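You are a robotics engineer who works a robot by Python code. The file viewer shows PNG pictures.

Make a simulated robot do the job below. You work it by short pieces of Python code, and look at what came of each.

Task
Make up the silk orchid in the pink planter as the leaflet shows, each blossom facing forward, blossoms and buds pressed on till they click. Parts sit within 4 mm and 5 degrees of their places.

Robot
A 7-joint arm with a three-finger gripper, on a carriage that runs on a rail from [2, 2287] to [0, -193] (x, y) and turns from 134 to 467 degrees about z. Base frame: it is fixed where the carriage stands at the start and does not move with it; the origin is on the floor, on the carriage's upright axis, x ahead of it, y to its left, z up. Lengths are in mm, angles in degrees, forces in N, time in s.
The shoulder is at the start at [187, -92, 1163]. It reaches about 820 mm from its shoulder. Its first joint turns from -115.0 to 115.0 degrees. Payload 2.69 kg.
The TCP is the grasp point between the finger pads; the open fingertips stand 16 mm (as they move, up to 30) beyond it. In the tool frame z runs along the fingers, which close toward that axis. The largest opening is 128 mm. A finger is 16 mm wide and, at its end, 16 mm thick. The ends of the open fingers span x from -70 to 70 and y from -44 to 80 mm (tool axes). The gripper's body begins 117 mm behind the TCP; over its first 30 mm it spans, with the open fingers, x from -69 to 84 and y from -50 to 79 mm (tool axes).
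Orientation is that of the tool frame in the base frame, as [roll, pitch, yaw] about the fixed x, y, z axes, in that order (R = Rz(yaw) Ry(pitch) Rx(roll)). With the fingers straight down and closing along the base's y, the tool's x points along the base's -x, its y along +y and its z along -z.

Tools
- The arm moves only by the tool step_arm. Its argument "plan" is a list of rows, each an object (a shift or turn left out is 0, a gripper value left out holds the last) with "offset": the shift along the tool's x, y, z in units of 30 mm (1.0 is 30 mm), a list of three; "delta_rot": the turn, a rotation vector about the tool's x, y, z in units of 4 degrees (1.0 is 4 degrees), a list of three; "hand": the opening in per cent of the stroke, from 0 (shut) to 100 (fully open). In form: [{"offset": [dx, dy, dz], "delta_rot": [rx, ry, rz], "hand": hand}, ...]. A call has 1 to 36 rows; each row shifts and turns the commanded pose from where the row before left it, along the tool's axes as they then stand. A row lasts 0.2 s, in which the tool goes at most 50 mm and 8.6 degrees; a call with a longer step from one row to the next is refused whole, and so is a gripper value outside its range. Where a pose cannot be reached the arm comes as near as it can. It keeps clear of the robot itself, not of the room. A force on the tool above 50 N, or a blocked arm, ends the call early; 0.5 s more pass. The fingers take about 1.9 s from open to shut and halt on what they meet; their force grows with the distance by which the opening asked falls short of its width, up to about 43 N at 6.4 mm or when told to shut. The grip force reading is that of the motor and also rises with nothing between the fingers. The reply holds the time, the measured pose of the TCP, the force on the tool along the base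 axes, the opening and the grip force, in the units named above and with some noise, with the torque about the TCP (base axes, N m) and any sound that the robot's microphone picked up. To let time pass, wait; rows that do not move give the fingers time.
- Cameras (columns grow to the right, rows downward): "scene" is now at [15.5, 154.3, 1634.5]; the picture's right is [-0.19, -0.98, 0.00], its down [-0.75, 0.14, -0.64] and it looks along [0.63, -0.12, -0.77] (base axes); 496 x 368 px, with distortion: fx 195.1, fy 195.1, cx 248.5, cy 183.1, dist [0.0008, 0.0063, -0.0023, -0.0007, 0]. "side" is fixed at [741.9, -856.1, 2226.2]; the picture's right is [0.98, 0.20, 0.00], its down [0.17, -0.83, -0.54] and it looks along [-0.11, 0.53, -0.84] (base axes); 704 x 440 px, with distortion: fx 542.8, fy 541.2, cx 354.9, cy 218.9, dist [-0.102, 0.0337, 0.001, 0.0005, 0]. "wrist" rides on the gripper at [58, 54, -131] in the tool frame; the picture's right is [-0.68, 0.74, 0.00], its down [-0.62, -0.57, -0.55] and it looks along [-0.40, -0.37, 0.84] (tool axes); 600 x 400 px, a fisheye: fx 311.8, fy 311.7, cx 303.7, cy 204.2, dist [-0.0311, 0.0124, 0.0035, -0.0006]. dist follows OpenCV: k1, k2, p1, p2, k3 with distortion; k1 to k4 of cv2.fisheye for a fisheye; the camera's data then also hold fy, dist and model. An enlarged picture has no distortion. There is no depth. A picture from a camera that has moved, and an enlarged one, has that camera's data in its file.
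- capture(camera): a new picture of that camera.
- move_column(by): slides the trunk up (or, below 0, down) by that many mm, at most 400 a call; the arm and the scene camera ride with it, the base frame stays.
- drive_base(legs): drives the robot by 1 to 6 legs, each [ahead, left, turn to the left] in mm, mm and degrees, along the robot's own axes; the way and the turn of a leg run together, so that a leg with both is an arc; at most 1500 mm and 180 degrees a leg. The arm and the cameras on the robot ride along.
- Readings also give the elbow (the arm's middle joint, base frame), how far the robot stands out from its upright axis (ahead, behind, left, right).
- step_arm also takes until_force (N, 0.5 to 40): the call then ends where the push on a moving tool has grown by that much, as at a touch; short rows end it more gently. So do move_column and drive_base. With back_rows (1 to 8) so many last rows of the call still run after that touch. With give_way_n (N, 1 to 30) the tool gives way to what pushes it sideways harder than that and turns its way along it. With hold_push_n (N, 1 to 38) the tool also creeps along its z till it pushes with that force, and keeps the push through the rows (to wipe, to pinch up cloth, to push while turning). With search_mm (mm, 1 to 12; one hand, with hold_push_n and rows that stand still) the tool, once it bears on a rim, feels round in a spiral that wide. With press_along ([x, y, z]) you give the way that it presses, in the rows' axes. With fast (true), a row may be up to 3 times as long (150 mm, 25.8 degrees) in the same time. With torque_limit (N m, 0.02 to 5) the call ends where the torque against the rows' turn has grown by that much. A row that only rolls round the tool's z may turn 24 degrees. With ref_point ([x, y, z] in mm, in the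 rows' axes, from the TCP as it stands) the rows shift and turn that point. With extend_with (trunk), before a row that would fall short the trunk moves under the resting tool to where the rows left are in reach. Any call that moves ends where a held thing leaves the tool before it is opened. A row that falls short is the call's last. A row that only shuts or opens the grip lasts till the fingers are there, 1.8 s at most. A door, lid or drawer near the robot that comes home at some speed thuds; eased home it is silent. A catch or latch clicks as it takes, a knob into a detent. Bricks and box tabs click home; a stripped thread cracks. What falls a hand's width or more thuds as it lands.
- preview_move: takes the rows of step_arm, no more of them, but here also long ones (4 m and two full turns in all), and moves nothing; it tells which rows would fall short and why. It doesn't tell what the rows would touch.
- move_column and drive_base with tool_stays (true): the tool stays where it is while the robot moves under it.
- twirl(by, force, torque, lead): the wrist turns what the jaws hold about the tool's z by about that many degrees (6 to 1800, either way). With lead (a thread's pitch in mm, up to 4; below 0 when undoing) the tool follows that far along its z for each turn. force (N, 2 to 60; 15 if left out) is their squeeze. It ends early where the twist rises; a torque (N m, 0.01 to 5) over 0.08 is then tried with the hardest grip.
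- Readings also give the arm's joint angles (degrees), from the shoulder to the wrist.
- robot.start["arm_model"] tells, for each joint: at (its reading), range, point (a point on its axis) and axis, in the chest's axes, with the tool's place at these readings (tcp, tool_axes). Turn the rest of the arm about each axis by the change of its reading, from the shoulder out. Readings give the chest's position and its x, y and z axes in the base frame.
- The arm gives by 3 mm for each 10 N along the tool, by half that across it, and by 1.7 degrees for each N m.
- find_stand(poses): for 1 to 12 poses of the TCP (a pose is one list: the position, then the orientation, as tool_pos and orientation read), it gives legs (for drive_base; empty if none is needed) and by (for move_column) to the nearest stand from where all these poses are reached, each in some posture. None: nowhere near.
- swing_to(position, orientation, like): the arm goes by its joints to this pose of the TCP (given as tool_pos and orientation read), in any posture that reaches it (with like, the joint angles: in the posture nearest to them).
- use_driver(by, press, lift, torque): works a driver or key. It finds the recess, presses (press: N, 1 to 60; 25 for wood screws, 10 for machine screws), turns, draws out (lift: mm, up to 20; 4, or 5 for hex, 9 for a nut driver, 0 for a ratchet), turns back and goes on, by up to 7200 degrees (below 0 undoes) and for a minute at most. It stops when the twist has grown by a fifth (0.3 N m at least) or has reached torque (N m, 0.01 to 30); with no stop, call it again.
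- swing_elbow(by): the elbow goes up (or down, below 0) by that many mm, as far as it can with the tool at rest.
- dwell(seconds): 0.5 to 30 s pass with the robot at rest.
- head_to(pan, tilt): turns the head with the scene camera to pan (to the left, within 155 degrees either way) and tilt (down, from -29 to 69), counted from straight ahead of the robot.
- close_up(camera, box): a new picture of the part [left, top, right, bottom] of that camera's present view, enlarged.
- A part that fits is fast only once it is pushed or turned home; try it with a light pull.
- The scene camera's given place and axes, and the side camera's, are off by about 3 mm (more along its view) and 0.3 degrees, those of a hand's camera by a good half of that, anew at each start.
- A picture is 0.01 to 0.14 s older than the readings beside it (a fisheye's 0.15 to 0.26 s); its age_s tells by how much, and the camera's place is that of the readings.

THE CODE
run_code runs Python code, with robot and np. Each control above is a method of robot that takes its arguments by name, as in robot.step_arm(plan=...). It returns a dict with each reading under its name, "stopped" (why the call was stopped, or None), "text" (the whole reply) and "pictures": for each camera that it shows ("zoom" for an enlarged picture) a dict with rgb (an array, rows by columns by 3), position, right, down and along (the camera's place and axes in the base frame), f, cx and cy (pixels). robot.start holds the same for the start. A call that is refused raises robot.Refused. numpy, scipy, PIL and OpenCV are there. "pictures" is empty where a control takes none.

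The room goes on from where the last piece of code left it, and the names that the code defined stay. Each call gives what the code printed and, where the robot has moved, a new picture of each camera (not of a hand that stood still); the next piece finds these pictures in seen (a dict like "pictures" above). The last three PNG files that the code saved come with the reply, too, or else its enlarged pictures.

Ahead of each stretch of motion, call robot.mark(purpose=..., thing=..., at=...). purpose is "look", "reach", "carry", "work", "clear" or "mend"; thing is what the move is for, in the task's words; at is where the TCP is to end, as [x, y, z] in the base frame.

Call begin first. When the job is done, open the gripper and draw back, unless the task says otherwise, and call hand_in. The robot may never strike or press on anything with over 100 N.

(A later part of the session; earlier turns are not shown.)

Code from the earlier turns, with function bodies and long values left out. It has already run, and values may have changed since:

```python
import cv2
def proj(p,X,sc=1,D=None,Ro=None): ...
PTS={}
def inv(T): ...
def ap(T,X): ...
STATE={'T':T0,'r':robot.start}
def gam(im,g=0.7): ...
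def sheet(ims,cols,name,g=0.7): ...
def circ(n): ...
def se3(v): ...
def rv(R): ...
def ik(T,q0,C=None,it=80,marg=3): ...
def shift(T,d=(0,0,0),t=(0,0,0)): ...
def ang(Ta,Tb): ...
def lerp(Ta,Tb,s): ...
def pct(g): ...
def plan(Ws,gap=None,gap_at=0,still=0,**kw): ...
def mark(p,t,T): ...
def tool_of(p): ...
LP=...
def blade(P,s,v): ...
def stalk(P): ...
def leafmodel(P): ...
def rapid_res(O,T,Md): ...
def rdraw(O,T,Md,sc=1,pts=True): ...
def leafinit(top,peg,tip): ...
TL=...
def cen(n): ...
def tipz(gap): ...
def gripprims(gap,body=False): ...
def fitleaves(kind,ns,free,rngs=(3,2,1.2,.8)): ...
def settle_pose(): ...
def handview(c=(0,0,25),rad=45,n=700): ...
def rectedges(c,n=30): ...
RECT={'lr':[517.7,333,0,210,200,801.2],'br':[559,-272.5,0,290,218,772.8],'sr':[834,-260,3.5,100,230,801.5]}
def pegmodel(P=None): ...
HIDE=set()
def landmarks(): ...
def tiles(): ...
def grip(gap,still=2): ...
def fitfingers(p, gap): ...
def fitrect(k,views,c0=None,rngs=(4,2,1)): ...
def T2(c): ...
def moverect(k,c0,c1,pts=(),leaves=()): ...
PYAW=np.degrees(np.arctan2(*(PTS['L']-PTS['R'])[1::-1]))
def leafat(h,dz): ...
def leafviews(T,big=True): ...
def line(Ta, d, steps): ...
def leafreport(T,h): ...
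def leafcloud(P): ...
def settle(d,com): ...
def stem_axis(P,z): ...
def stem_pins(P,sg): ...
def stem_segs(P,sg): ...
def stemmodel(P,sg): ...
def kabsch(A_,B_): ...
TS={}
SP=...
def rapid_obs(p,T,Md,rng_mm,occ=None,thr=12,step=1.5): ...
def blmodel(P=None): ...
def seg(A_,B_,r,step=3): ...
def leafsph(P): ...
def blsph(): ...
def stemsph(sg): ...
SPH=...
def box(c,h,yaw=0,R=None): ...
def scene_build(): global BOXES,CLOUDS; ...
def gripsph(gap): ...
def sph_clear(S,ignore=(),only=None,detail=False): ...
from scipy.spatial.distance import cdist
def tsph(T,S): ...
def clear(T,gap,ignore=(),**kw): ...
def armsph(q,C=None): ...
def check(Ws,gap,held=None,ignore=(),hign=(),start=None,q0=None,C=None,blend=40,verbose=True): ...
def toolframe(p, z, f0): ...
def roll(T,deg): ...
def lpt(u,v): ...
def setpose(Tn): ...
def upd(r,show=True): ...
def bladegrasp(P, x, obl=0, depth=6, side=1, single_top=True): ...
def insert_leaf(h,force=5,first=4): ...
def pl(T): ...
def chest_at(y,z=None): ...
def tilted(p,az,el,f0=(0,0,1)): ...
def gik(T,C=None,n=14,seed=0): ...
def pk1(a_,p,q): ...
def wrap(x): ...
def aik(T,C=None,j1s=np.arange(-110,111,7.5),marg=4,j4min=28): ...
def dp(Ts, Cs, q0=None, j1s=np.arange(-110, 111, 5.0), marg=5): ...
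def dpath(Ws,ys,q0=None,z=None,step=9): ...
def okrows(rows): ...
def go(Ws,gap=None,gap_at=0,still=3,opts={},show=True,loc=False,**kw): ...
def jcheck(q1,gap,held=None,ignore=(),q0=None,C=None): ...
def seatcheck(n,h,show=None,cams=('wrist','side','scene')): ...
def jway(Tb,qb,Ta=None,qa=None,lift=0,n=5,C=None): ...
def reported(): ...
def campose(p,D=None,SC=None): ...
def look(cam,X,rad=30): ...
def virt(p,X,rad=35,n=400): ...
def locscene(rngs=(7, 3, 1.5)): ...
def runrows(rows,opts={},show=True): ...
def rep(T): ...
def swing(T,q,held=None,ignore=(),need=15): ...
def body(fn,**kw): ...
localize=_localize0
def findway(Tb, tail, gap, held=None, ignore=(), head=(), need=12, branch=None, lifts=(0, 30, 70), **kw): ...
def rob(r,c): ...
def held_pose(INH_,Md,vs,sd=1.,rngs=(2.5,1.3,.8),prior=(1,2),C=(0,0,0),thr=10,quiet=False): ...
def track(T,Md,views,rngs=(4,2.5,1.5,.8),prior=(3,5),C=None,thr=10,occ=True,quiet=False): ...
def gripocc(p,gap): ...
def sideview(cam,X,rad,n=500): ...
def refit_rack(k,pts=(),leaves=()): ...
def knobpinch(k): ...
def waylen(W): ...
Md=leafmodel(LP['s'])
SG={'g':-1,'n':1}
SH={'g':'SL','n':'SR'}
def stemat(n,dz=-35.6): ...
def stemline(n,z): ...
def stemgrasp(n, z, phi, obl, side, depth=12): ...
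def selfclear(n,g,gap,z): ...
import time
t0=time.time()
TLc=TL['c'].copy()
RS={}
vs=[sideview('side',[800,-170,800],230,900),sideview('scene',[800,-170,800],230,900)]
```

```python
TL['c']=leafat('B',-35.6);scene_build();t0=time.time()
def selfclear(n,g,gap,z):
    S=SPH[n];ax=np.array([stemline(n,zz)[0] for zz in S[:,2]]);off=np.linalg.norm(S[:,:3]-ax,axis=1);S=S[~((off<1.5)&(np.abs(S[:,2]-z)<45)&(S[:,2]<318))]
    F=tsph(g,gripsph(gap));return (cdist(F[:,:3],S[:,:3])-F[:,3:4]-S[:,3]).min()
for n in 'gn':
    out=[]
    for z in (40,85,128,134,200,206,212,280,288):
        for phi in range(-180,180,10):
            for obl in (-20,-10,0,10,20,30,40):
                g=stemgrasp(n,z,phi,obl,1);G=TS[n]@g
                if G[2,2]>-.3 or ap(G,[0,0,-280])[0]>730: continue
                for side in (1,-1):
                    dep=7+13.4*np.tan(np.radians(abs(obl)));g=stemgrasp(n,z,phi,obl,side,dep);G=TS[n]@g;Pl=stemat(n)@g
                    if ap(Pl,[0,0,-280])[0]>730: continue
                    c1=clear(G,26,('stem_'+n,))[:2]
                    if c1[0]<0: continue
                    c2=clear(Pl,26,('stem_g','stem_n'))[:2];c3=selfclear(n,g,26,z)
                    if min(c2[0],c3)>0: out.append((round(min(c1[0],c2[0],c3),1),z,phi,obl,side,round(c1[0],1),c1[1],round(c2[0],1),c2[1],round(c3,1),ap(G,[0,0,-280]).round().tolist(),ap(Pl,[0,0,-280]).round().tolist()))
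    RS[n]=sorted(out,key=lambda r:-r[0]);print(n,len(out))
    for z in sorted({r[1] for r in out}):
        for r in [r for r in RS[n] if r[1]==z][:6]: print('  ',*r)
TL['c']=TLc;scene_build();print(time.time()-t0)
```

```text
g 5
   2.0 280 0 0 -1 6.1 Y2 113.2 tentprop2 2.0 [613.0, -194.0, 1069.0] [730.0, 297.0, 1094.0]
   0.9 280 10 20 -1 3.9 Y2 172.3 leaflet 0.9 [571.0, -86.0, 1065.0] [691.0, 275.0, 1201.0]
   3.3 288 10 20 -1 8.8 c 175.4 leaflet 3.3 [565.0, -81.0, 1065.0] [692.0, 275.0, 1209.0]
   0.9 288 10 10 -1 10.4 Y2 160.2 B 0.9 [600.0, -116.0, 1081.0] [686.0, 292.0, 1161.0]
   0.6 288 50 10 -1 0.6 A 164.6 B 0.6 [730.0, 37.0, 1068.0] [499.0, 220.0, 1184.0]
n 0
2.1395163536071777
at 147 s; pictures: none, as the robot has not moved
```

```python
for n,zs,phs in (('g',(130,205,212),(-30,-10,10,30)),('n',(40,85,130,205,285),(-150,-135,-120))):
  for z in zs:
    for phi in phs:
      for obl in (0,25):
        o=[]
        for side in (1,-1):
            dep=7+13.4*np.tan(np.radians(abs(obl)));g=stemgrasp(n,z,phi,obl,side,dep);G=TS[n]@g;Pl=stemat(n)@g
            c=clear(G,26,('stem_'+n,));c2=clear(Pl,26,('stem_g','stem_n'));o.append((round(c[0],1),c[1],round(c2[0]),c2[1],round(selfclear(n,g,26,z),1),round(selfclear(n,g,16,z),1)))
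        print(n,z,phi,obl,ap(G,[0,0,-280]).round(),ap(Pl,[0,0,-280]).round(),*[' '.join(map(str,x))+' |' for x in o])
```

```text
g 130 -30 0 [ 673. -382.  976.] [834. 239. 911.] -15.1 sr -41 leaflet -7.6 -8.5 | -16.4 sr -36 leaflet -7.3 -6.3 |
g 130 -30 25 [ 590. -286.  950.] [ 840.  209. 1037.] -22.0 sr 16 leaflet -8.6 -5.0 | -19.0 sr 22 leaflet -8.3 -6.4 |
g 130 -10 0 [ 712. -321. 1052.] [745. 290. 933.] -11.9 sr 5 B -6.8 -6.8 | -12.5 sr 0 B 0.9 3.9 |
g 130 -10 25 [ 625. -232. 1017.] [ 761.  253. 1056.] -22.2 sr 42 A -8.6 -5.1 | -16.8 sr 42 a -4.2 -3.0 |
g 130 10 0 [ 765. -243. 1098.] [644. 306. 956.] -7.0 sr -15 B -7.3 -5.7 | -6.7 sr -2 B 2.9 5.6 |
g 130 10 25 [ 672. -163. 1058.] [ 671.  268. 1076.] -19.9 sr 43 A -7.3 -5.8 | -12.4 sr 41 B 0.9 -0.6 |
g 130 30 0 [ 826. -159. 1109.] [544. 286. 978.] -2.0 sr 10 B -7.4 -5.2 | -2.9 sr -21 B 3.4 6.0 |
g 130 30 25 [ 725.  -88. 1068.] [ 582.  250. 1095.] -15.5 sr 41 A -5.6 -6.1 | -16.8 sr 47 B 1.3 3.5 |
g 205 -30 0 [ 614. -340.  971.] [851. 236. 982.] -10.9 sr -21 leaflet -7.9 -8.8 | 4.3 sr -15 leaflet -7.1 -6.6 |
g 205 -30 25 [ 529. -247.  944.] [ 860.  205. 1107.] -10.7 sr 43 leaflet -8.6 -5.3 | -1.1 sr 45 tentprop2 -7.8 -6.2 |
g 205 -10 0 [ 651. -277. 1047.] [ 763.  287. 1007.] -8.1 sr 54 B -7.1 -6.4 | 2.7 sr 44 a -6.1 -2.6 |
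g 205 -10 25 [ 561. -191. 1011.] [ 782.  250. 1129.] -8.1 sr 102 A -9.0 -4.5 | -1.9 sr 85 tentprop2 -6.1 -2.6 |
g 205 10 0 [ 701. -198. 1093.] [ 663.  303. 1033.] -5.8 sr 53 B -7.9 -5.4 | -1.3 sr 46 B -7.3 -8.4 |
g 205 10 25 [ 606. -121. 1051.] [ 693.  264. 1152.] -7.4 sr 102 A -8.0 -5.5 | -1.1 sr 114 A -6.3 -6.7 |
g 205 30 0 [ 759. -111. 1104.] [ 563.  283. 1057.] -6.9 sr 67 B -7.6 -4.8 | -5.6 sr 53 B -0.1 -3.3 |
g 205 30 25 [ 657.  -44. 1061.] [ 605.  246. 1174.] -12.0 sr 103 A -5.8 -5.7 | -4.5 sr 113 A -4.1 -3.0 |
g 212 -30 0 [ 608. -336.  971.] [853. 236. 989.] -5.2 sr -19 leaflet -8.7 -5.9 | 5.8 sr -13 leaflet -8.1 -6.9 |
g 212 -30 25 [ 523. -243.  943.] [ 862.  205. 1114.] -5.3 U1 48 leaflet -6.8 -4.7 | -0.7 U1 51 tentprop2 -6.5 -6.6 |
g 212 -10 0 [ 645. -273. 1046.] [ 764.  287. 1014.] -2.4 sr 60 B -5.9 -0.8 | 2.2 sr 51 a -4.0 0.6 |
g 212 -10 25 [ 555. -187. 1010.] [ 784.  249. 1136.] -2.7 sr 108 A -3.5 1.5 | 4.0 sr 89 tentprop2 -6.8 -4.3 |
g 212 10 0 [ 695. -194. 1092.] [ 664.  303. 1040.] -0.8 sr 60 B -4.4 0.6 | -1.8 sr 53 B -6.5 -2.3 |
g 212 10 25 [ 600. -117. 1051.] [ 695.  263. 1159.] -6.1 sr 108 A -4.6 0.3 | -0.2 sr 120 A -6.8 -5.6 |
g 212 30 0 [ 753. -107. 1103.] [ 565.  283. 1064.] -3.9 sr 74 B -4.0 1.0 | -6.1 sr 60 B -2.8 0.1 |
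g 212 30 25 [ 651.  -40. 1061.] [ 607.  245. 1181.] -7.4 sr 109 A -4.6 -1.2 | -5.0 sr 119 A -7.5 -6.9 |
n 40 -150 0 [ 704.  -70. 1009.] [ 694. -265.  854.] -11.5 table -25 planter 20.1 23.0 | -12.1 table -30 planter 20.1 23.0 |
n 40 -150 25 [ 739. -194.  994.] [ 683. -233.  978.] -16.1 table -27 planter 10.3 12.1 | -19.7 table -27 planter 10.3 12.1 |
n 40 -135 0 [649. -82. 954.] [ 763. -228.  854.] -14.5 table -25 planter 20.1 23.0 | -14.8 table -34 planter 20.1 23.0 |
n 40 -135 25 [ 690. -204.  945.] [ 744. -200.  978.] -18.2 table -27 planter 10.3 12.1 | -20.0 table -27 planter 10.3 12.1 |
n 40 -120 0 [610. -93. 887.] [ 821. -174.  854.] -16.3 table -25 planter 20.1 23.0 | -16.3 table -34 planter 20.1 23.0 |
n 40 -120 25 [ 656. -214.  886.] [ 795. -152.  978.] -22.1 sr -27 planter 10.3 12.1 | -27.6 sr -27 planter 10.3 12.1 |
n 85 -150 0 [ 710. -115. 1014.] [ 694. -265.  899.] -21.1 sr 11 planter 1.4 2.6 | -20.2 sr 11 planter 7.0 6.0 |
n 85 -150 25 [ 744. -238.  999.] [ 682. -234. 1023.] -23.8 sr 18 planter 1.0 2.2 | -16.9 sr 18 planter 6.7 5.5 |
n 85 -135 0 [ 655. -127.  959.] [ 763. -228.  899.] -20.7 sr 11 planter 3.3 3.5 | -25.3 sr 10 planter 6.4 5.5 |
n 85 -135 25 [ 696. -249.  950.] [ 744. -200. 1023.] -25.7 sr 18 planter 3.1 3.1 | -22.0 sr 18 planter 6.2 5.0 |
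n 85 -120 0 [ 616. -138.  892.] [ 820. -174.  899.] -24.1 sr 11 planter 4.9 4.1 | -27.4 sr 9 planter 5.8 4.8 |
n 85 -120 25 [ 661. -259.  890.] [ 794. -153. 1023.] -27.7 sr 18 planter 4.7 3.7 | -27.4 sr 18 planter 5.5 4.4 |
n 130 -150 0 [ 728. -192. 1023.] [ 685. -264.  978.] -19.2 sr 47 C 0.6 0.6 | -19.5 sr 46 U1 6.0 7.6 |
n 130 -150 25 [ 788. -305. 1010.] [ 647. -227. 1095.] -13.2 sr 48 C 1.5 0.4 | -16.9 sr 53 C 4.5 4.3 |
n 130 -135 0 [ 676. -217.  969.] [ 753. -226.  991.] -23.2 sr 50 C 3.0 2.7 | -24.3 sr 51 C 5.6 6.9 |
n 130 -135 25 [ 742. -327.  962.] [ 707. -194. 1108.] -19.6 sr 50 C 3.5 2.2 | -21.8 sr 51 C 3.8 5.5 |
n 130 -120 0 [ 639. -238.  903.] [ 809. -172. 1002.] -27.4 sr 52 C 5.0 4.4 | -27.5 sr 49 C 5.5 5.8 |
n 130 -120 25 [ 710. -346.  903.] [ 757. -146. 1117.] -26.1 sr 52 C 5.0 3.6 | -25.3 sr 49 C 1.6 4.4 |
n 205 -150 0 [ 756. -268. 1032.] [ 666. -261. 1057.] -10.2 stem_g 104 C 0.7 1.0 | -10.8 stem_g 118 C -1.2 2.3 |
n 205 -150 25 [ 820. -380. 1020.] [ 624. -223. 1174.] -12.9 stem_g 104 C 1.7 0.7 | -12.5 stem_g 114 C -0.0 2.1 |
n 205 -135 0 [ 705. -295.  979.] [ 733. -223. 1073.] -7.3 stem_g 106 C 3.2 3.0 | -11.9 stem_g 119 C -1.7 2.5 |
n 205 -135 25 [ 774. -403.  973.] [ 684. -190. 1187.] -5.3 stem_g 106 C 3.7 2.5 | -11.1 stem_g 115 C -2.9 1.2 |
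n 205 -120 0 [ 669. -318.  913.] [ 789. -169. 1085.] -16.2 sr 108 C 5.1 4.7 | -15.9 sr 116 C -1.9 2.0 |
n 205 -120 25 [ 743. -423.  914.] [ 733. -142. 1198.] -14.8 sr 108 C 5.2 4.0 | -12.3 sr 116 C -5.0 -1.7 |
n 285 -150 0 [ 777. -328. 1040.] [ 652. -258. 1120.] 7.7 wall 177 C 4.7 6.7 | 2.2 stem_g 187 C 8.8 11.8 |
n 285 -150 25 [ 827. -446. 1026.] [ 624. -223. 1241.] 1.4 wall 176 C 5.4 6.3 | 7.9 wall 185 C 7.1 7.2 |
n 285 -135 0 [ 723. -348.  986.] [ 721. -221. 1128.] 10.1 wall 178 C 7.0 8.8 | 2.8 stem_g 186 C 8.2 11.6 |
n 285 -135 25 [ 780. -463.  978.] [ 685. -190. 1248.] 1.3 wall 177 C 7.4 7.2 | 8.7 table 184 C 7.1 7.2 |
n 285 -120 0 [ 686. -365.  919.] [ 778. -167. 1134.] -4.3 sr 164 wall 9.1 10.6 | -3.3 sr 159 wall 5.6 8.6 |
n 285 -120 25 [ 747. -479.  919.] [ 736. -142. 1254.] -6.8 teal 178 C 7.3 7.2 | -0.9 sr 183 C 6.3 7.2 |
at 147 s; pictures: none, as the robot has not moved
```

```python
gc=bladegrasp(LP['s'],52,65,3,1,False);G=TL['c']@gc;Pl=leafat('B',-35.6)@gc
back=lambda T,d:T@se3([0,0,-d,0,0,0])
for z in (1060,1040,1020):
    C=chest_at(-180,z);print(z,[[round(max([m for m,q in aik(T,C) if q[5]*sg>0],default=0)) for sg in (1,-1)] for T in (back(G,90),G,shift(Pl,[0,0,48]),Pl)])
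print(np.round(G,2),np.round(Pl,2),ang(STATE['T'],G),ang(G,Pl))
for d in (0,20,40,60,90): print(d,clear(back(G,d),30,('c',),detail=True),[clear(shift(back(G,d),[0,0,h]),30,(),detail=True) for h in (40,80,120)])
U=shift(STATE['T'],[-20,0,100]);U2=shift(U,[0,-180,0]);Pre=back(G,85);Pre2=shift(Pre,[0,0,140])
print(dpath([U2,Pre2],[-180,-180],ik(U,np.array(STATE['r']['joint angles']))[0]))
Lf=shift(back(G,70),[0,0,20]);Ph=shift(Pl,[0,0,48])
print(dpath([Pre,G,Lf,shift(lerp(Lf,Ph,.5),[0,-60,50]),Ph,Pl],[-180]*6,None,1043))
```

```text
1060 [[50, 46], [49, 43], [27, 27], [20, 20]]
1040 [[50, 47], [48, 46], [27, 27], [24, 24]]
1020 [[50, 48], [47, 47], [26, 26], [26, 26]]
[[ -0.1    0.99  -0.11 459.17]
 [  0.69   0.15   0.71  31.51]
 [  0.72  -0.01  -0.69 803.92]
 [  0.     0.     0.     1.  ]] [[  0.97  -0.02  -0.26 608.77]
 [  0.26  -0.11   0.96 -83.46]
 [ -0.05  -0.99  -0.1  891.54]
 [  0.     0.     0.     1.  ]] 55.97000683615179 95.78324096361284
0 {'table': 2.8} [{'c': 10.0}, {'C': -5.2}, {'C': 2.6}]
20 {} [{}, {'C': 0.0}, {'C': 14.6}]
40 {} [{}, {'C': 0.8}, {}]
60 {} [{}, {}, {}]
90 {} [{}, {}, {}]
[(48, [-60.0, 87.0, 47.0, 94.0, 11.0, 88.0, 7.0], None)]
[(25, [15.0, 0.0, 83.0, 48.0, -62.0, -139.0, 10.0], [65.0, -79.0, 44.0, 101.0, -99.0, -62.0, -116.0]), (25, [15.0, 0.0, 83.0, 48.0, 11.0, 139.0, 83.0], [-60.0, 87.0, 46.0, 94.0, 11.0, 88.0, 7.0])]
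at 147 s; pictures: none, as the robot has not moved
```

```python
gc=bladegrasp(LP['s'],52,64,2.5,1,False);G=TL['c']@gc;Pre=back(G,80);Pre2=shift(Pre,[0,0,140])
U1=shift(STATE['T'],[0,0,40]);U=shift(lerp(STATE['T'],Pre2,.35),[0,0,0]);U[:3,3]=[600,85,1000]
check([U1,U],28,blend=25)
mark('clear','small leaf',U1);runrows([{'hand':pct(28)},{'offset':[0,0,0]}])
mark('reach','small leaf',G);go([U1,U],v=[16,30],blend=25,still=0)
body(robot.drive_base,legs=[[0,-180,0]])
Wc=[Pre2];check(Wc,28);print(okrows(plan(Wc,v=32,w=6.5)))
```

```text
leg 0 {'hand': (0.9, 'a', 0.0)}
  leg 1 {'hand': (25.1, 'B', 1.01)}
  ik err 0.1 q [-10.  13.  35.  97.   4.  60.  71.]
t 147.6 pos [666.6, 66.1, 884.8] F [0.56, 0.67, 0.44] M [-0.03, 0.03, 0.03] gap 28.1 gf 0.1 q [-15, 11, 60, 72, -16, 58, 101] 
t 149.7 pos [598.5, 83.8, 1000.0] F [0.6, -0.6, -0.9] M [-0.01, 0.0, -0.02] gap 28.1 gf 0.1 q [-10, 13, 35, 97, 4, 60, 70] 
   pose [ 599.29   84.89 1000.27] err [-0.71 -0.11  0.27] [-0.01  0.02  0.01]
t 151.5 pos [599.1, -99.9, 1001.0] F [0.1, -0.2, 0.1] M [0.02, 0.0, -0.02] gap 28.1 gf 0.0 q [-10, 13, 35, 97, 4, 60, 70] 
   chest [-1.2, -180.0, 1184.0] base [4.9, -179.1, -0.4] 
  leg 0 {}
  ik err 0.2 q [ -6.  16.  32. 129.  39.  63.   5.]
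(True, 'every row is in reach')
at 152 s; pictures: scene, wrist, side, z.png
```

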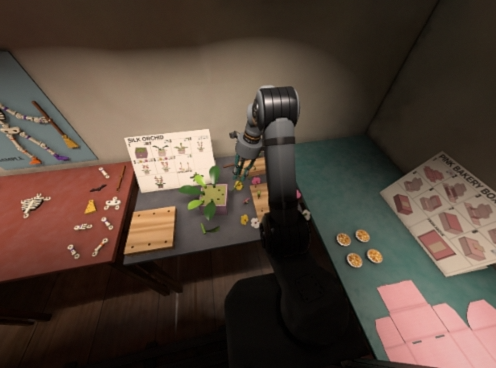

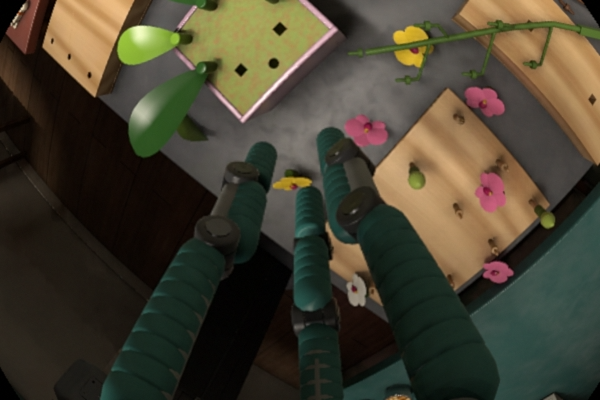

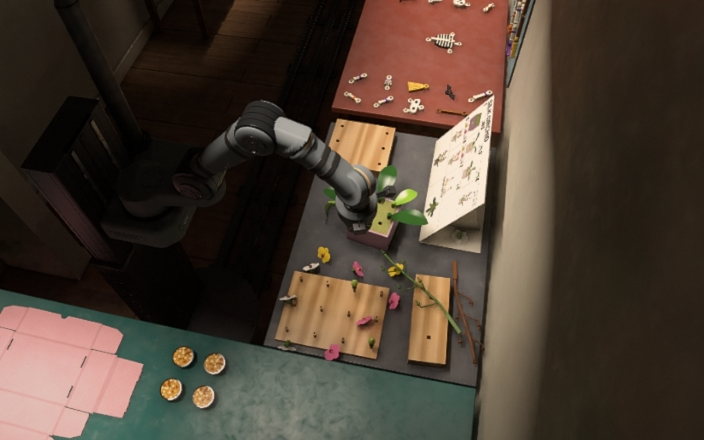

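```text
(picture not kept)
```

```python
go([Pre2],v=32,w=6.5,still=0)
body(robot.move_column,by=-140)
go([back(G,38)],v=20,loc=True)
vs=leafviews(TL['c'],False)
T,Os=track(TL['c'],Md,vs,prior=(2,3),C=[30,0,-15],quiet=True)
print(T[:3,3]-TL['c'][:3,3],np.degrees(rv(T[:3,:3]@TL['c'][:3,:3].T)));Tc_=T
sheet([cv2.resize(rdraw(O,T,Md),(450,450)) for O in Os],2,'a.png')
print(inv(STATE['T'])@T@gc)
```

```text
t 153.5 pos [468.6, -25.0, 1001.5] F [0.2, -0.1, 0.1] M [0.01, -0.02, 0.01] gap 28.1 gf 0.0 q [-5, 16, 32, 130, 39, 63, 5] 
   pose [ 468.22  -24.49 1001.15] err [ 0.08 -0.01  0.08] [-0.   -0.04 -0.05]
t 155.7 pos [468.9, -24.3, 861.6] F [0.8, 0.4, -0.9] M [0.0, 0.0, 0.02] gap 28.1 gf 0.0 q [-5, 15, 32, 130, 39, 63, 5] 
   chest [-1.3, -178.9, 1044.7] base [4.9, -179.6, -0.4] 
t 157.1 pos [463.5, 6.5, 830.3] F [0.43, -0.03, 0.02] M [0.0, -0.01, -0.02] gap 28.1 gf 0.0 q [-10, 17, 38, 131, 48, 57, -1] 
   seen: shift [-0.9   1.72 -1.08] [-0.31 -0.02  0.02] sd [0.51 0.19 0.24] n 46 / 46 B:13 SR:20 br:9 lr:4
   pose [462.55   6.75 830.11] err [-0.89  1.87 -1.31] [-0.31 -0.02  0.  ]
[ 0.02 -0.19 -0.25] [-0.16  0.02 -0.24]
[[ 1.   -0.    0.   -0.36]
 [ 0.    1.    0.    0.33]
 [-0.   -0.    1.   35.68]
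 [ 0.    0.    0.    1.  ]]
at 157 s; pictures: scene, wrist, side, z.png, a.png
```

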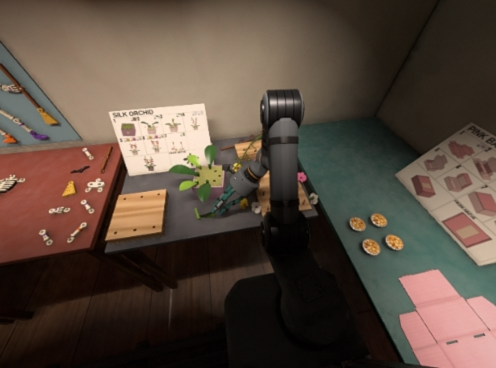

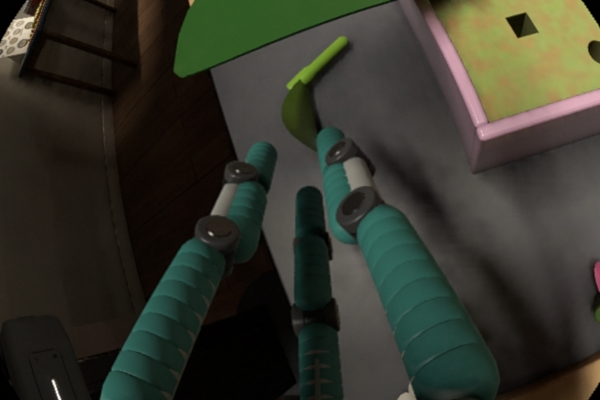

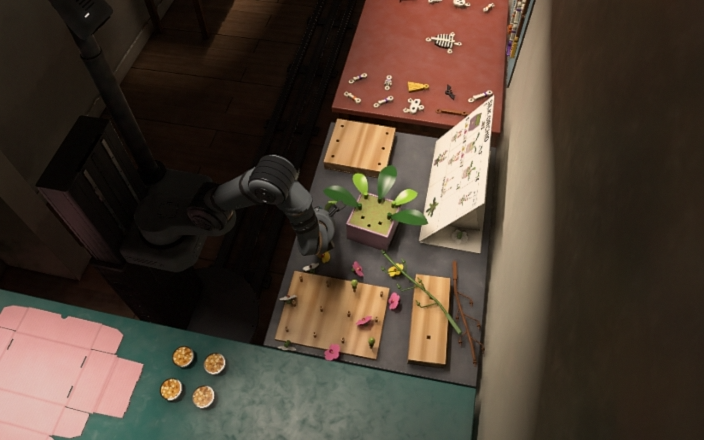

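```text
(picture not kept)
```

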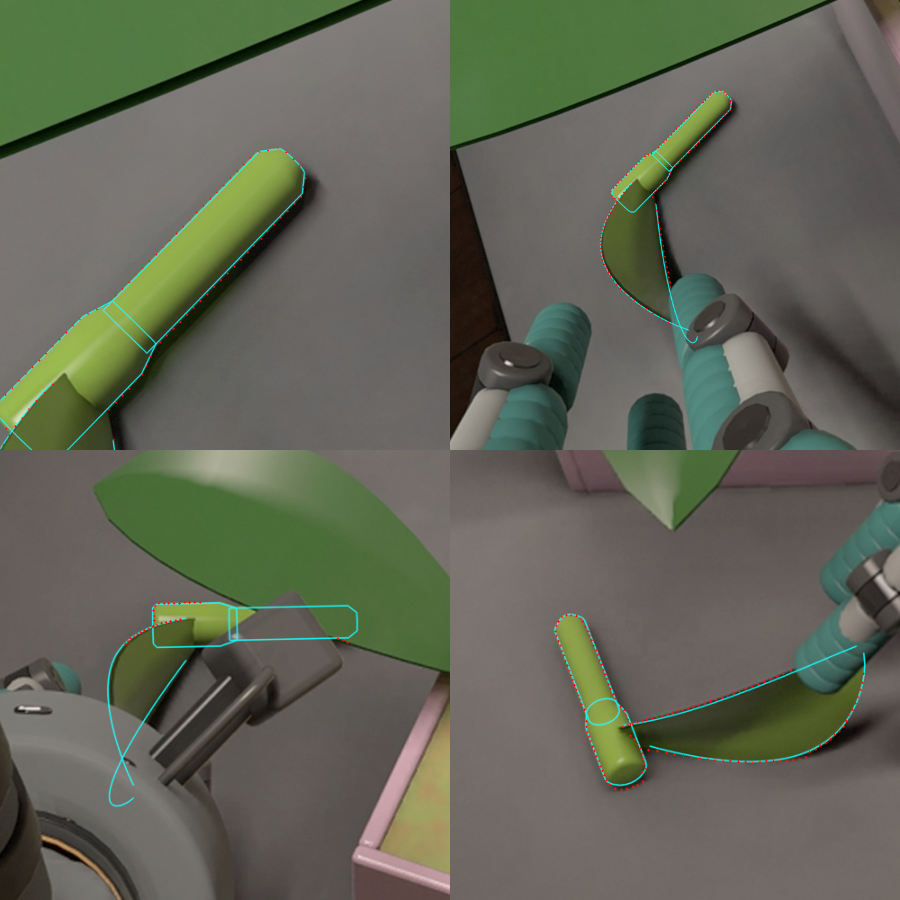

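```python
TL['c']=Tc_;scene_build();G=TL['c']@gc
for dy in (0,1.5,3,-1.5):
    print(dy,[round(sph_clear(tsph(G@se3([0,dy,-d,0,0,0]),gripsph(28)),only=('c',))[0],1) for d in (36,30,24,18,12,6,0)])
print(clear(G,28,('c',)))
```

```text
0 [np.float64(11.2), np.float64(7.1), np.float64(5.2), np.float64(5.0), np.float64(4.1), np.float64(3.7), np.float64(3.6)]
1.5 [np.float64(12.1), np.float64(8.4), np.float64(6.6), np.float64(4.9), np.float64(2.6), np.float64(2.2), np.float64(2.1)]
3 [np.float64(13.1), np.float64(9.6), np.float64(7.7), np.float64(3.8), np.float64(1.2), np.float64(0.7), np.float64(0.6)]
-1.5 [np.float64(10.3), np.float64(6.0), np.float64(3.8), np.float64(3.7), np.float64(3.6), np.float64(3.7), np.float64(3.7)]
(np.float64(4.052351390609874), 'table', np.int64(72))
at 157 s; pictures: none, as the robot has not moved
```

```python
go([G],v=12,still=1,opts={'until_force':8})
mark('carry','small leaf',leafat('B',-35.6)@gc)
grip(4,3);localize()
INH=inv(STATE['T'])@TL['c']
vs=leafviews(STATE['T']@INH,False)
INH,ims=held_pose(INH,Md,vs,C=[50,0,0],rngs=(6,4,2.5,1.3,.8),prior=(3,6))
sheet([cv2.resize(i,(450,450)) for i in ims],2,'a.png')
```

```text
t 159.1 pos [460.2, 31.0, 805.0] F [-0.7, 0.1, 0.1] M [0.01, -0.01, -0.02] gap 28.1 gf 0.1 q [-14, 18, 43, 131, 56, 55, -6] 
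   pose [459.12  31.36 804.75] err [ 0.19 -0.01  0.23] [0.06 0.01 0.03]
t 160.7 pos [460.2, 31.0, 805.0] F [0.05, 0.03, 0.25] M [-0.01, 0.03, 0.0] gap 13.8 gf 35.6 q [-14, 18, 43, 132, 57, 54, -6] 
   seen: shift [-0.84 -0.2  -0.09] [ 0.01 -0.02 -0.02] sd [0.62 0.66 0.73] n 19 / 19 SR:19
   held: in hand [ 1.57  1.06  1.48 -0.97 -2.44 -0.29] hand [-0.15 -0.22  1.43 -0.03  0.01  0.12] sd [0.46 0.33 0.14 0.16 0.19 0.18 0.24 0.3  0.55] med 0.71 359
at 161 s; pictures: scene, wrist, side, z.png, a.png
```

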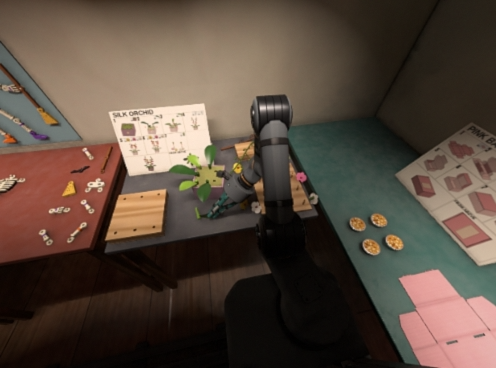

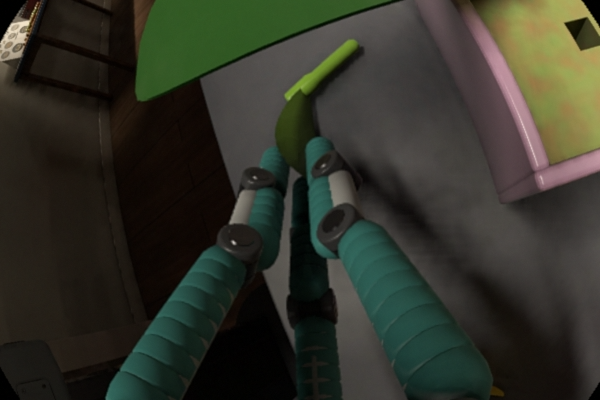

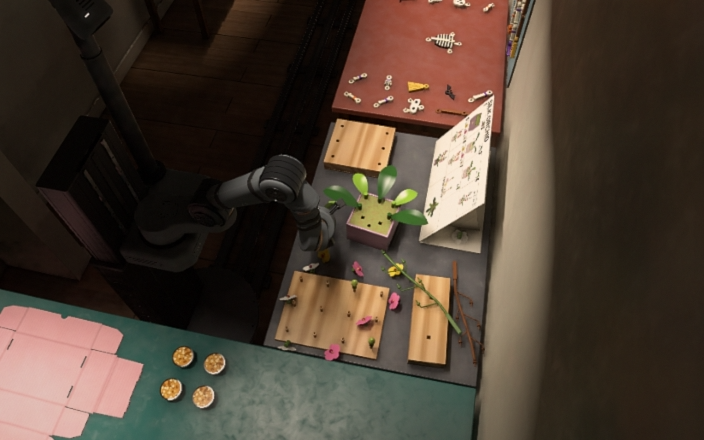

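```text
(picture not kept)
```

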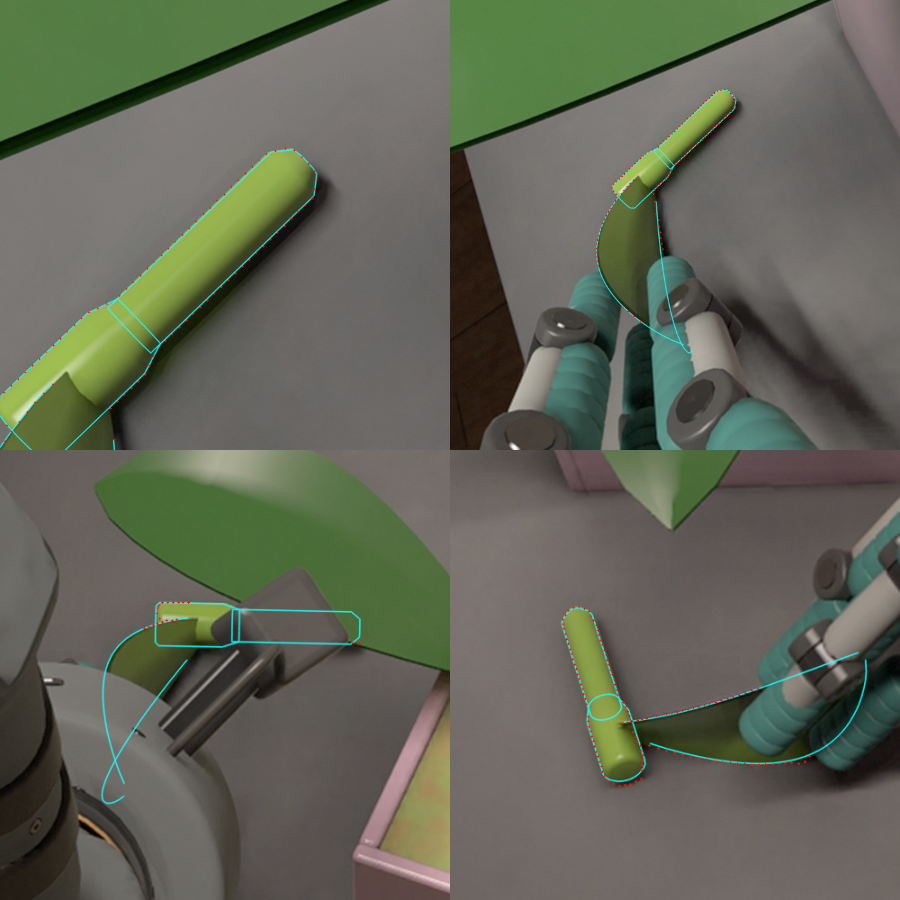

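```python
held=tsph(INH,SPH['s']);Tb=leafat('B',12)@inv(INH);T0=STATE['T']
print(np.round(Tb,2),[(round(m),q.round().tolist()) for m,q in aik(leafat('B',-35.6)@inv(INH))[:2]])
W1=shift(T0,[0,-6,20]);W2=shift(lerp(T0,Tb,.15),[0,0,0]);W2[:3,3]=[462,-75,880];W3=lerp(T0,Tb,.7);W3[:3,3]=[540,-125,965];W4=shift(Tb,[0,-4,16])
Wc=[W1,W2,W3,W4,Tb];check(Wc,14,held,ignore=('c',),blend=50)
args=dict(v=[14,26,30,24,14],w=6.5,blend=[12,60,60,14]);print(okrows(plan(Wc,**args)),waylen(Wc))
```

```text
[[  0.96   0.    -0.28 608.62]
 [  0.28  -0.07   0.96 -82.85]
 [ -0.02  -1.    -0.07 937.41]
 [  0.     0.     0.     1.  ]] [(17, [18.0, -3.0, 87.0, 41.0, -56.0, -144.0, 15.0]), (17, [18.0, -3.0, 87.0, 41.0, 10.0, 144.0, 80.0])]
  leg 0 {'hand': (8.4, 'table', 0.0), 'held': (-1.2, 'table', 0.0)}
  leg 1 {'hand': (34.6, 'table', 1.11), 'held': (21.0, 'planter', 2.0)}
  leg 2 {'held': (3.9, 'planter', 2.4)}
  leg 3 {'held': (25.1, 'planter', 3.99)}
  leg 4 {'held': (8.6, 'planter', 5.0)}
  ik err 0.2 q [ 11.   5.  78.  50.   6. 148.  77.]
(True, 'every row is in reach') (340, 95)
at 161 s; pictures: scene, wrist, side
```

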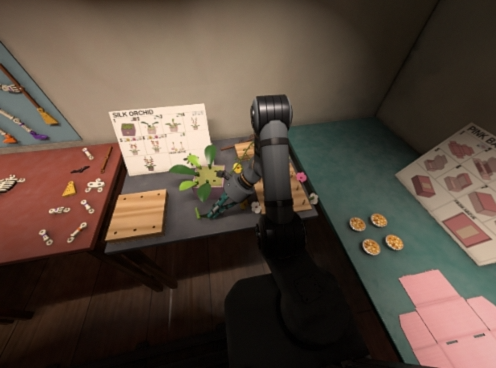

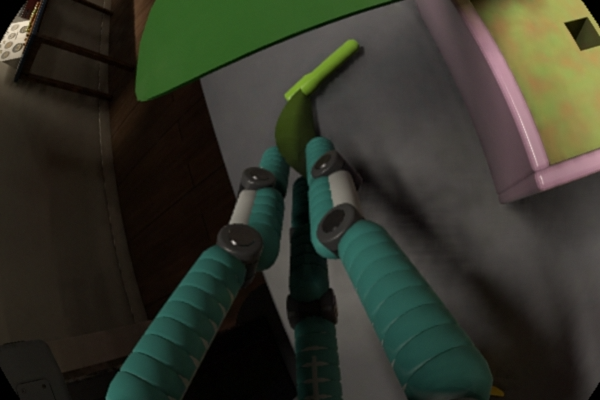

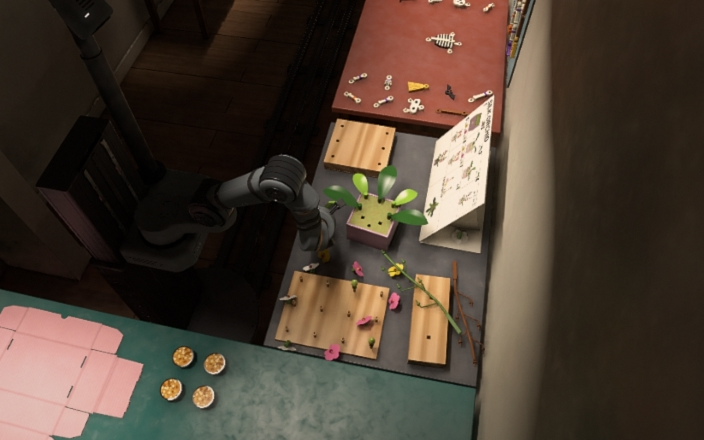

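```python
W2[:3,3]=[455,-75,895];W3[:3,3]=[525,-125,985]
Wc=[W1,W2,W3,W4,Tb];check(Wc,14,held,ignore=('c',),blend=50)
go(Wc,loc=True,**args)
vs=leafviews(STATE['T']@INH,False)
INH,ims=held_pose(INH,Md,vs,C=[30,0,-10],rngs=(4,2.5,1.3,.8),prior=(2,3))
leafreport(STATE['T']@INH,'B')
sheet([cv2.resize(i,(450,450)) for i in ims],2,'a.png')
```

```text
leg 0 {'hand': (8.4, 'table', 0.0), 'held': (-1.2, 'table', 0.0)}
  leg 1 {'hand': (35.7, 'table', 1.1), 'held': (26.1, 'table', 1.1)}
  leg 2 {'held': (20.2, 'planter', 2.31)}
  leg 3 {'held': (27.0, 'planter', 3.92)}
  leg 4 {'held': (8.6, 'planter', 5.0)}
  ik err 0.2 q [ 11.   5.  78.  50.   6. 148.  77.]
t 165.8 pos [610.2, -85.4, 937.8] F [0.35, -0.09, -0.16] M [-0.04, 0.01, -0.03] gap 13.8 gf 35.4 q [12, 4, 78, 48, 4, 149, 77] 
   seen: shift [  4.79 -19.42   6.85] [-0.16 -2.01  0.1 ] sd [0.71 0.7  3.91] n 80 / 104 B:22 SR:19 lr:29 lr4:10
   pose [ 613.76 -102.67  944.53] err [  5.14 -19.82   7.12] [-0.14 -1.99  0.17]
   held: in hand [ 0.56 -0.29  0.19 -0.3   0.63 -1.52] hand [-3.02 -0.33 -0.01  0.02 -0.08  0.03] sd [0.47 0.33 0.1  0.19 0.22 0.19 0.26 0.44 0.58] med 1.06 297
B top-hole [  2.92 -21.43  79.45] tip depth -19.876255478943335 rot err [ 0.56 -1.76 -1.27]
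at 166 s; pictures: scene, wrist, side, z.png, a.png
```

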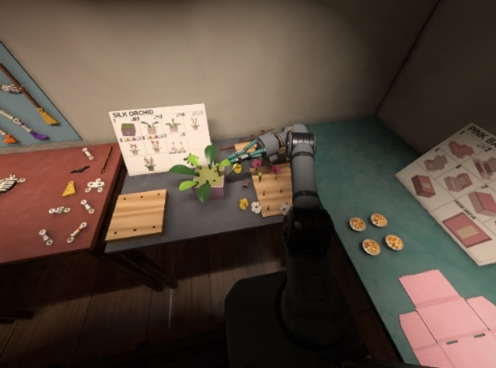

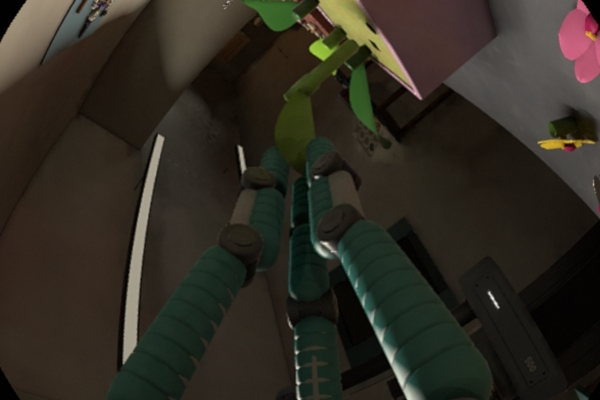

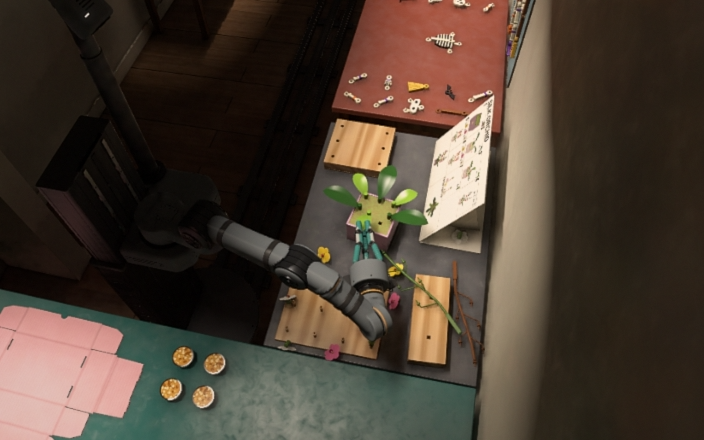

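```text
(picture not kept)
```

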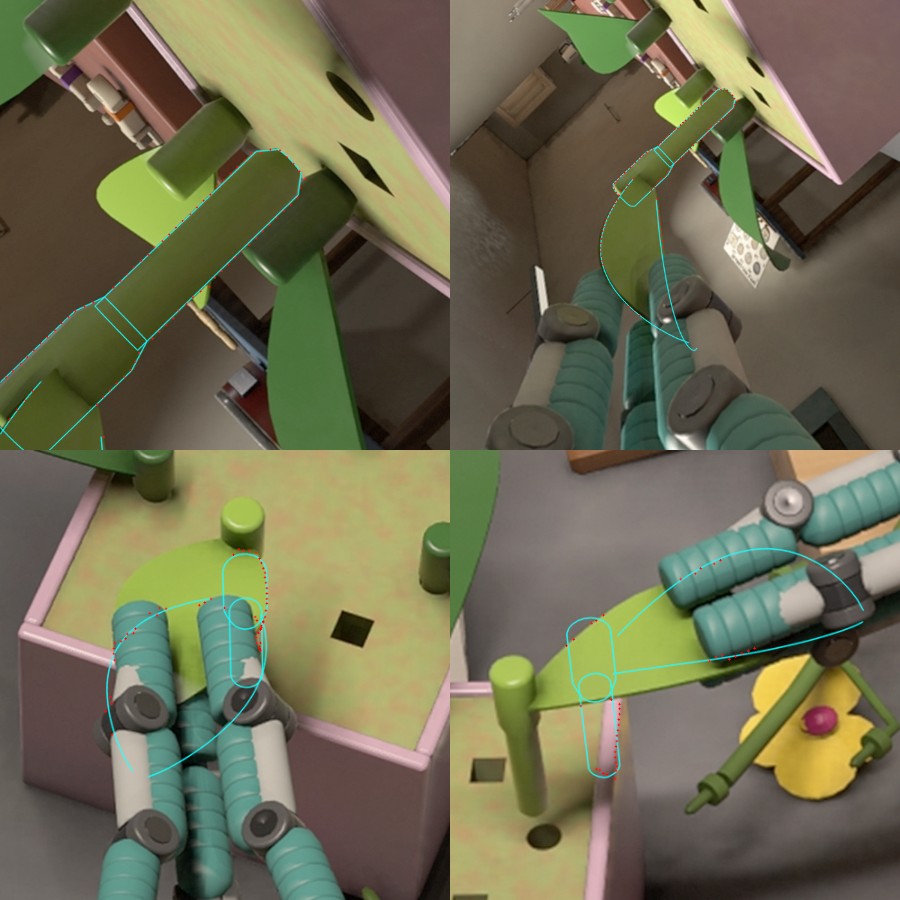

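```python
_loc=localize
def localize(*a,lim=5,**k):
    Tp=STATE['T'].copy();T=_loc(*a,**k)
    if np.linalg.norm(T[:3,3]-Tp[:3,3])>lim or ang(T,Tp)>1.3: print('   (fit refused)');setpose(Tp);return Tp
    return T
setpose(lerp(reported(),Tb,.6))
vs=leafviews(STATE['T']@INH,False)
INH,ims=held_pose(INH,Md,vs,C=[30,0,-10],rngs=(4,2.5,1.3,.8),prior=(2,3),sd=1.5)
leafreport(STATE['T']@INH,'B')
sheet([cv2.resize(i,(450,450)) for i in ims],2,'a.png')
```

```text
   held: in hand [-1.49 -0.46 -0.2   0.44 -0.46  0.35] hand [-1.1  -1.32  1.61 -0.04 -0.27  0.04] sd [0.6  0.41 0.12 0.21 0.26 0.22 0.23 0.31 0.71] med 0.87 399
B top-hole [-1.41  1.76 73.25] tip depth -13.648424225418012 rot err [ 0.11 -0.08 -0.81]
at 166 s; pictures: a.png
```

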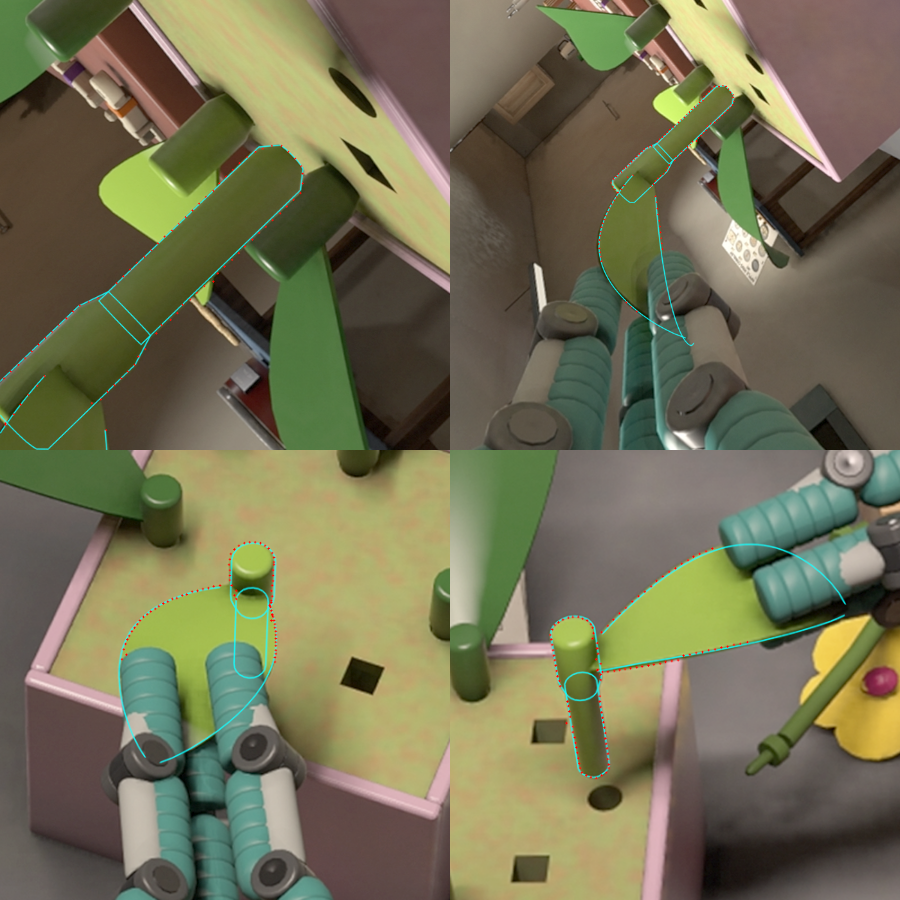

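```python
locscene()
vs=leafviews(STATE['T']@INH,False)
INH,ims=held_pose(INH,Md,vs,C=[30,0,-10],rngs=(2.5,1.3,.8),prior=(1,2),sd=1.5)
leafreport(STATE['T']@INH,'B')
c_,s_=circ(32);ringB=PTS['B']+np.stack([c_,s_,0*c_],1)*5.36
def over(v,Ls,col=(0,255,255),size=500,closed=False):
    im=cv2.resize(gam(v['rgb']),(size,size),interpolation=cv2.INTER_CUBIC);k=size/v['rgb'].shape[0]
    for X in Ls:
        uv=(proj(v,np.atleast_2d(X))+.5)*k-.5
        if len(uv)==1: cv2.circle(im,tuple(np.round(uv[0]*16).astype(int)),32,col,-1,cv2.LINE_AA,4)
        else: cv2.polylines(im,[np.round(uv*16).astype(np.int32)],closed,col,1,cv2.LINE_AA,4)
    return im
Tl=STATE['T']@INH
sheet([over(sideview(c,PTS['B']+[0,0,12],30),[ringB,ap(Tl,np.array([[0,0,0],[0,0,-73.]]))]) for c in('wrist','scene')],2,'a.png')
```

```text
head camera offset [ 0.35  0.17  1.04 -0.05  0.05  0.03] med 0.34 532
   held: in hand [ 0.47  0.29  0.02 -0.01  0.09 -0.05] hand [-0.   -0.44  0.3  -0.06 -0.23  0.03] sd [0.48 0.34 0.11 0.2  0.22 0.2  0.21 0.29 0.59] med 0.82 395
B top-hole [-1.49  1.56 73.67] tip depth -14.072756997996521 rot err [ 0.13 -0.06 -0.63]
at 166 s; pictures: a.png
```

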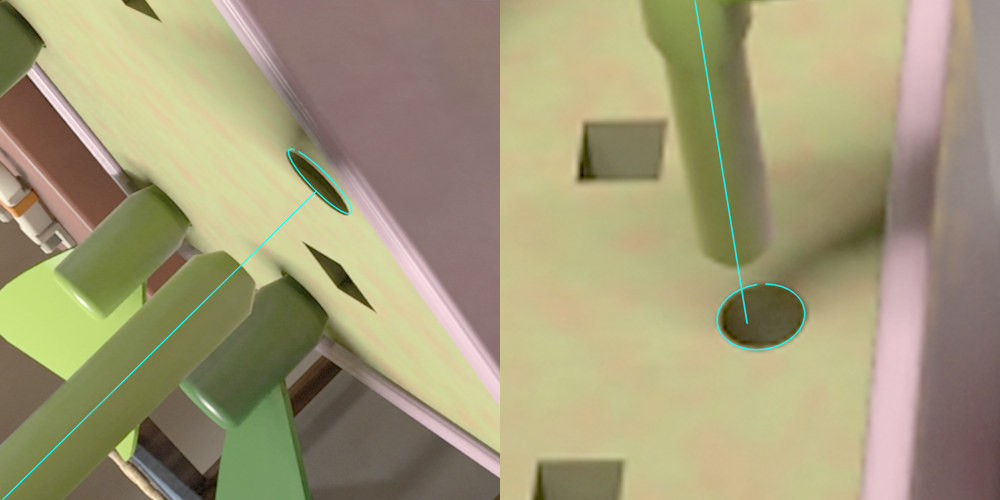

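```python
mark('work','small leaf',leafat('B',-35.6)@inv(INH))
insert_leaf('B');HIDE.add('B')
sheet(seatcheck('c','B',cams=('side','scene')),3,'a.png')
```

```text
t 171.0 pos [613.0, -86.0, 887.4] F [-0.2, 0.3, 1.2] M [0.1, 0.09, 0.07] gap 13.8 gf 35.1 q [14, 2, 92, 31, 3, 153, 78] 
STOPPED stopped in row 22: the force on the tool changed by as much as was ask
depth 36.44663025713328
B top-hole [ 0.16 -0.54 24.  ] tip depth 35.59705830094151 rot err [0.74 0.15 0.64]
at 171 s; pictures: scene, wrist, side, z.png, a.png
```

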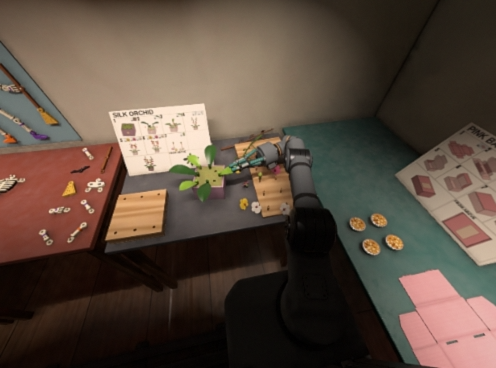

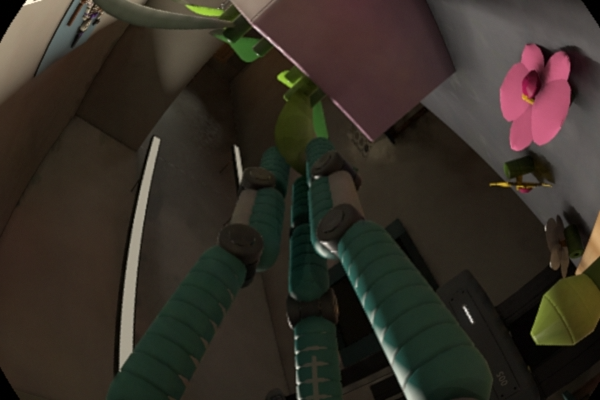

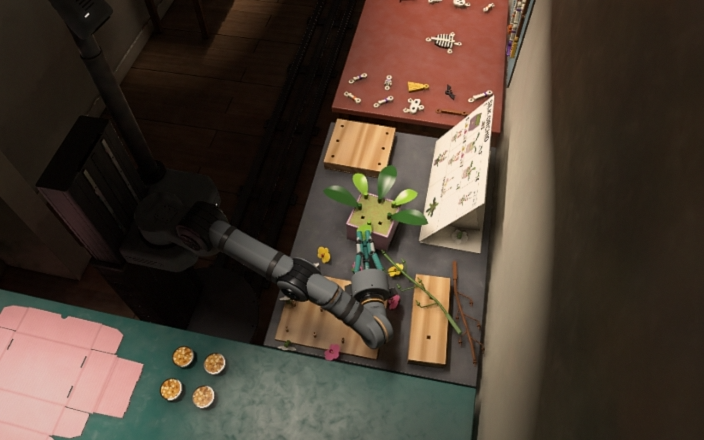

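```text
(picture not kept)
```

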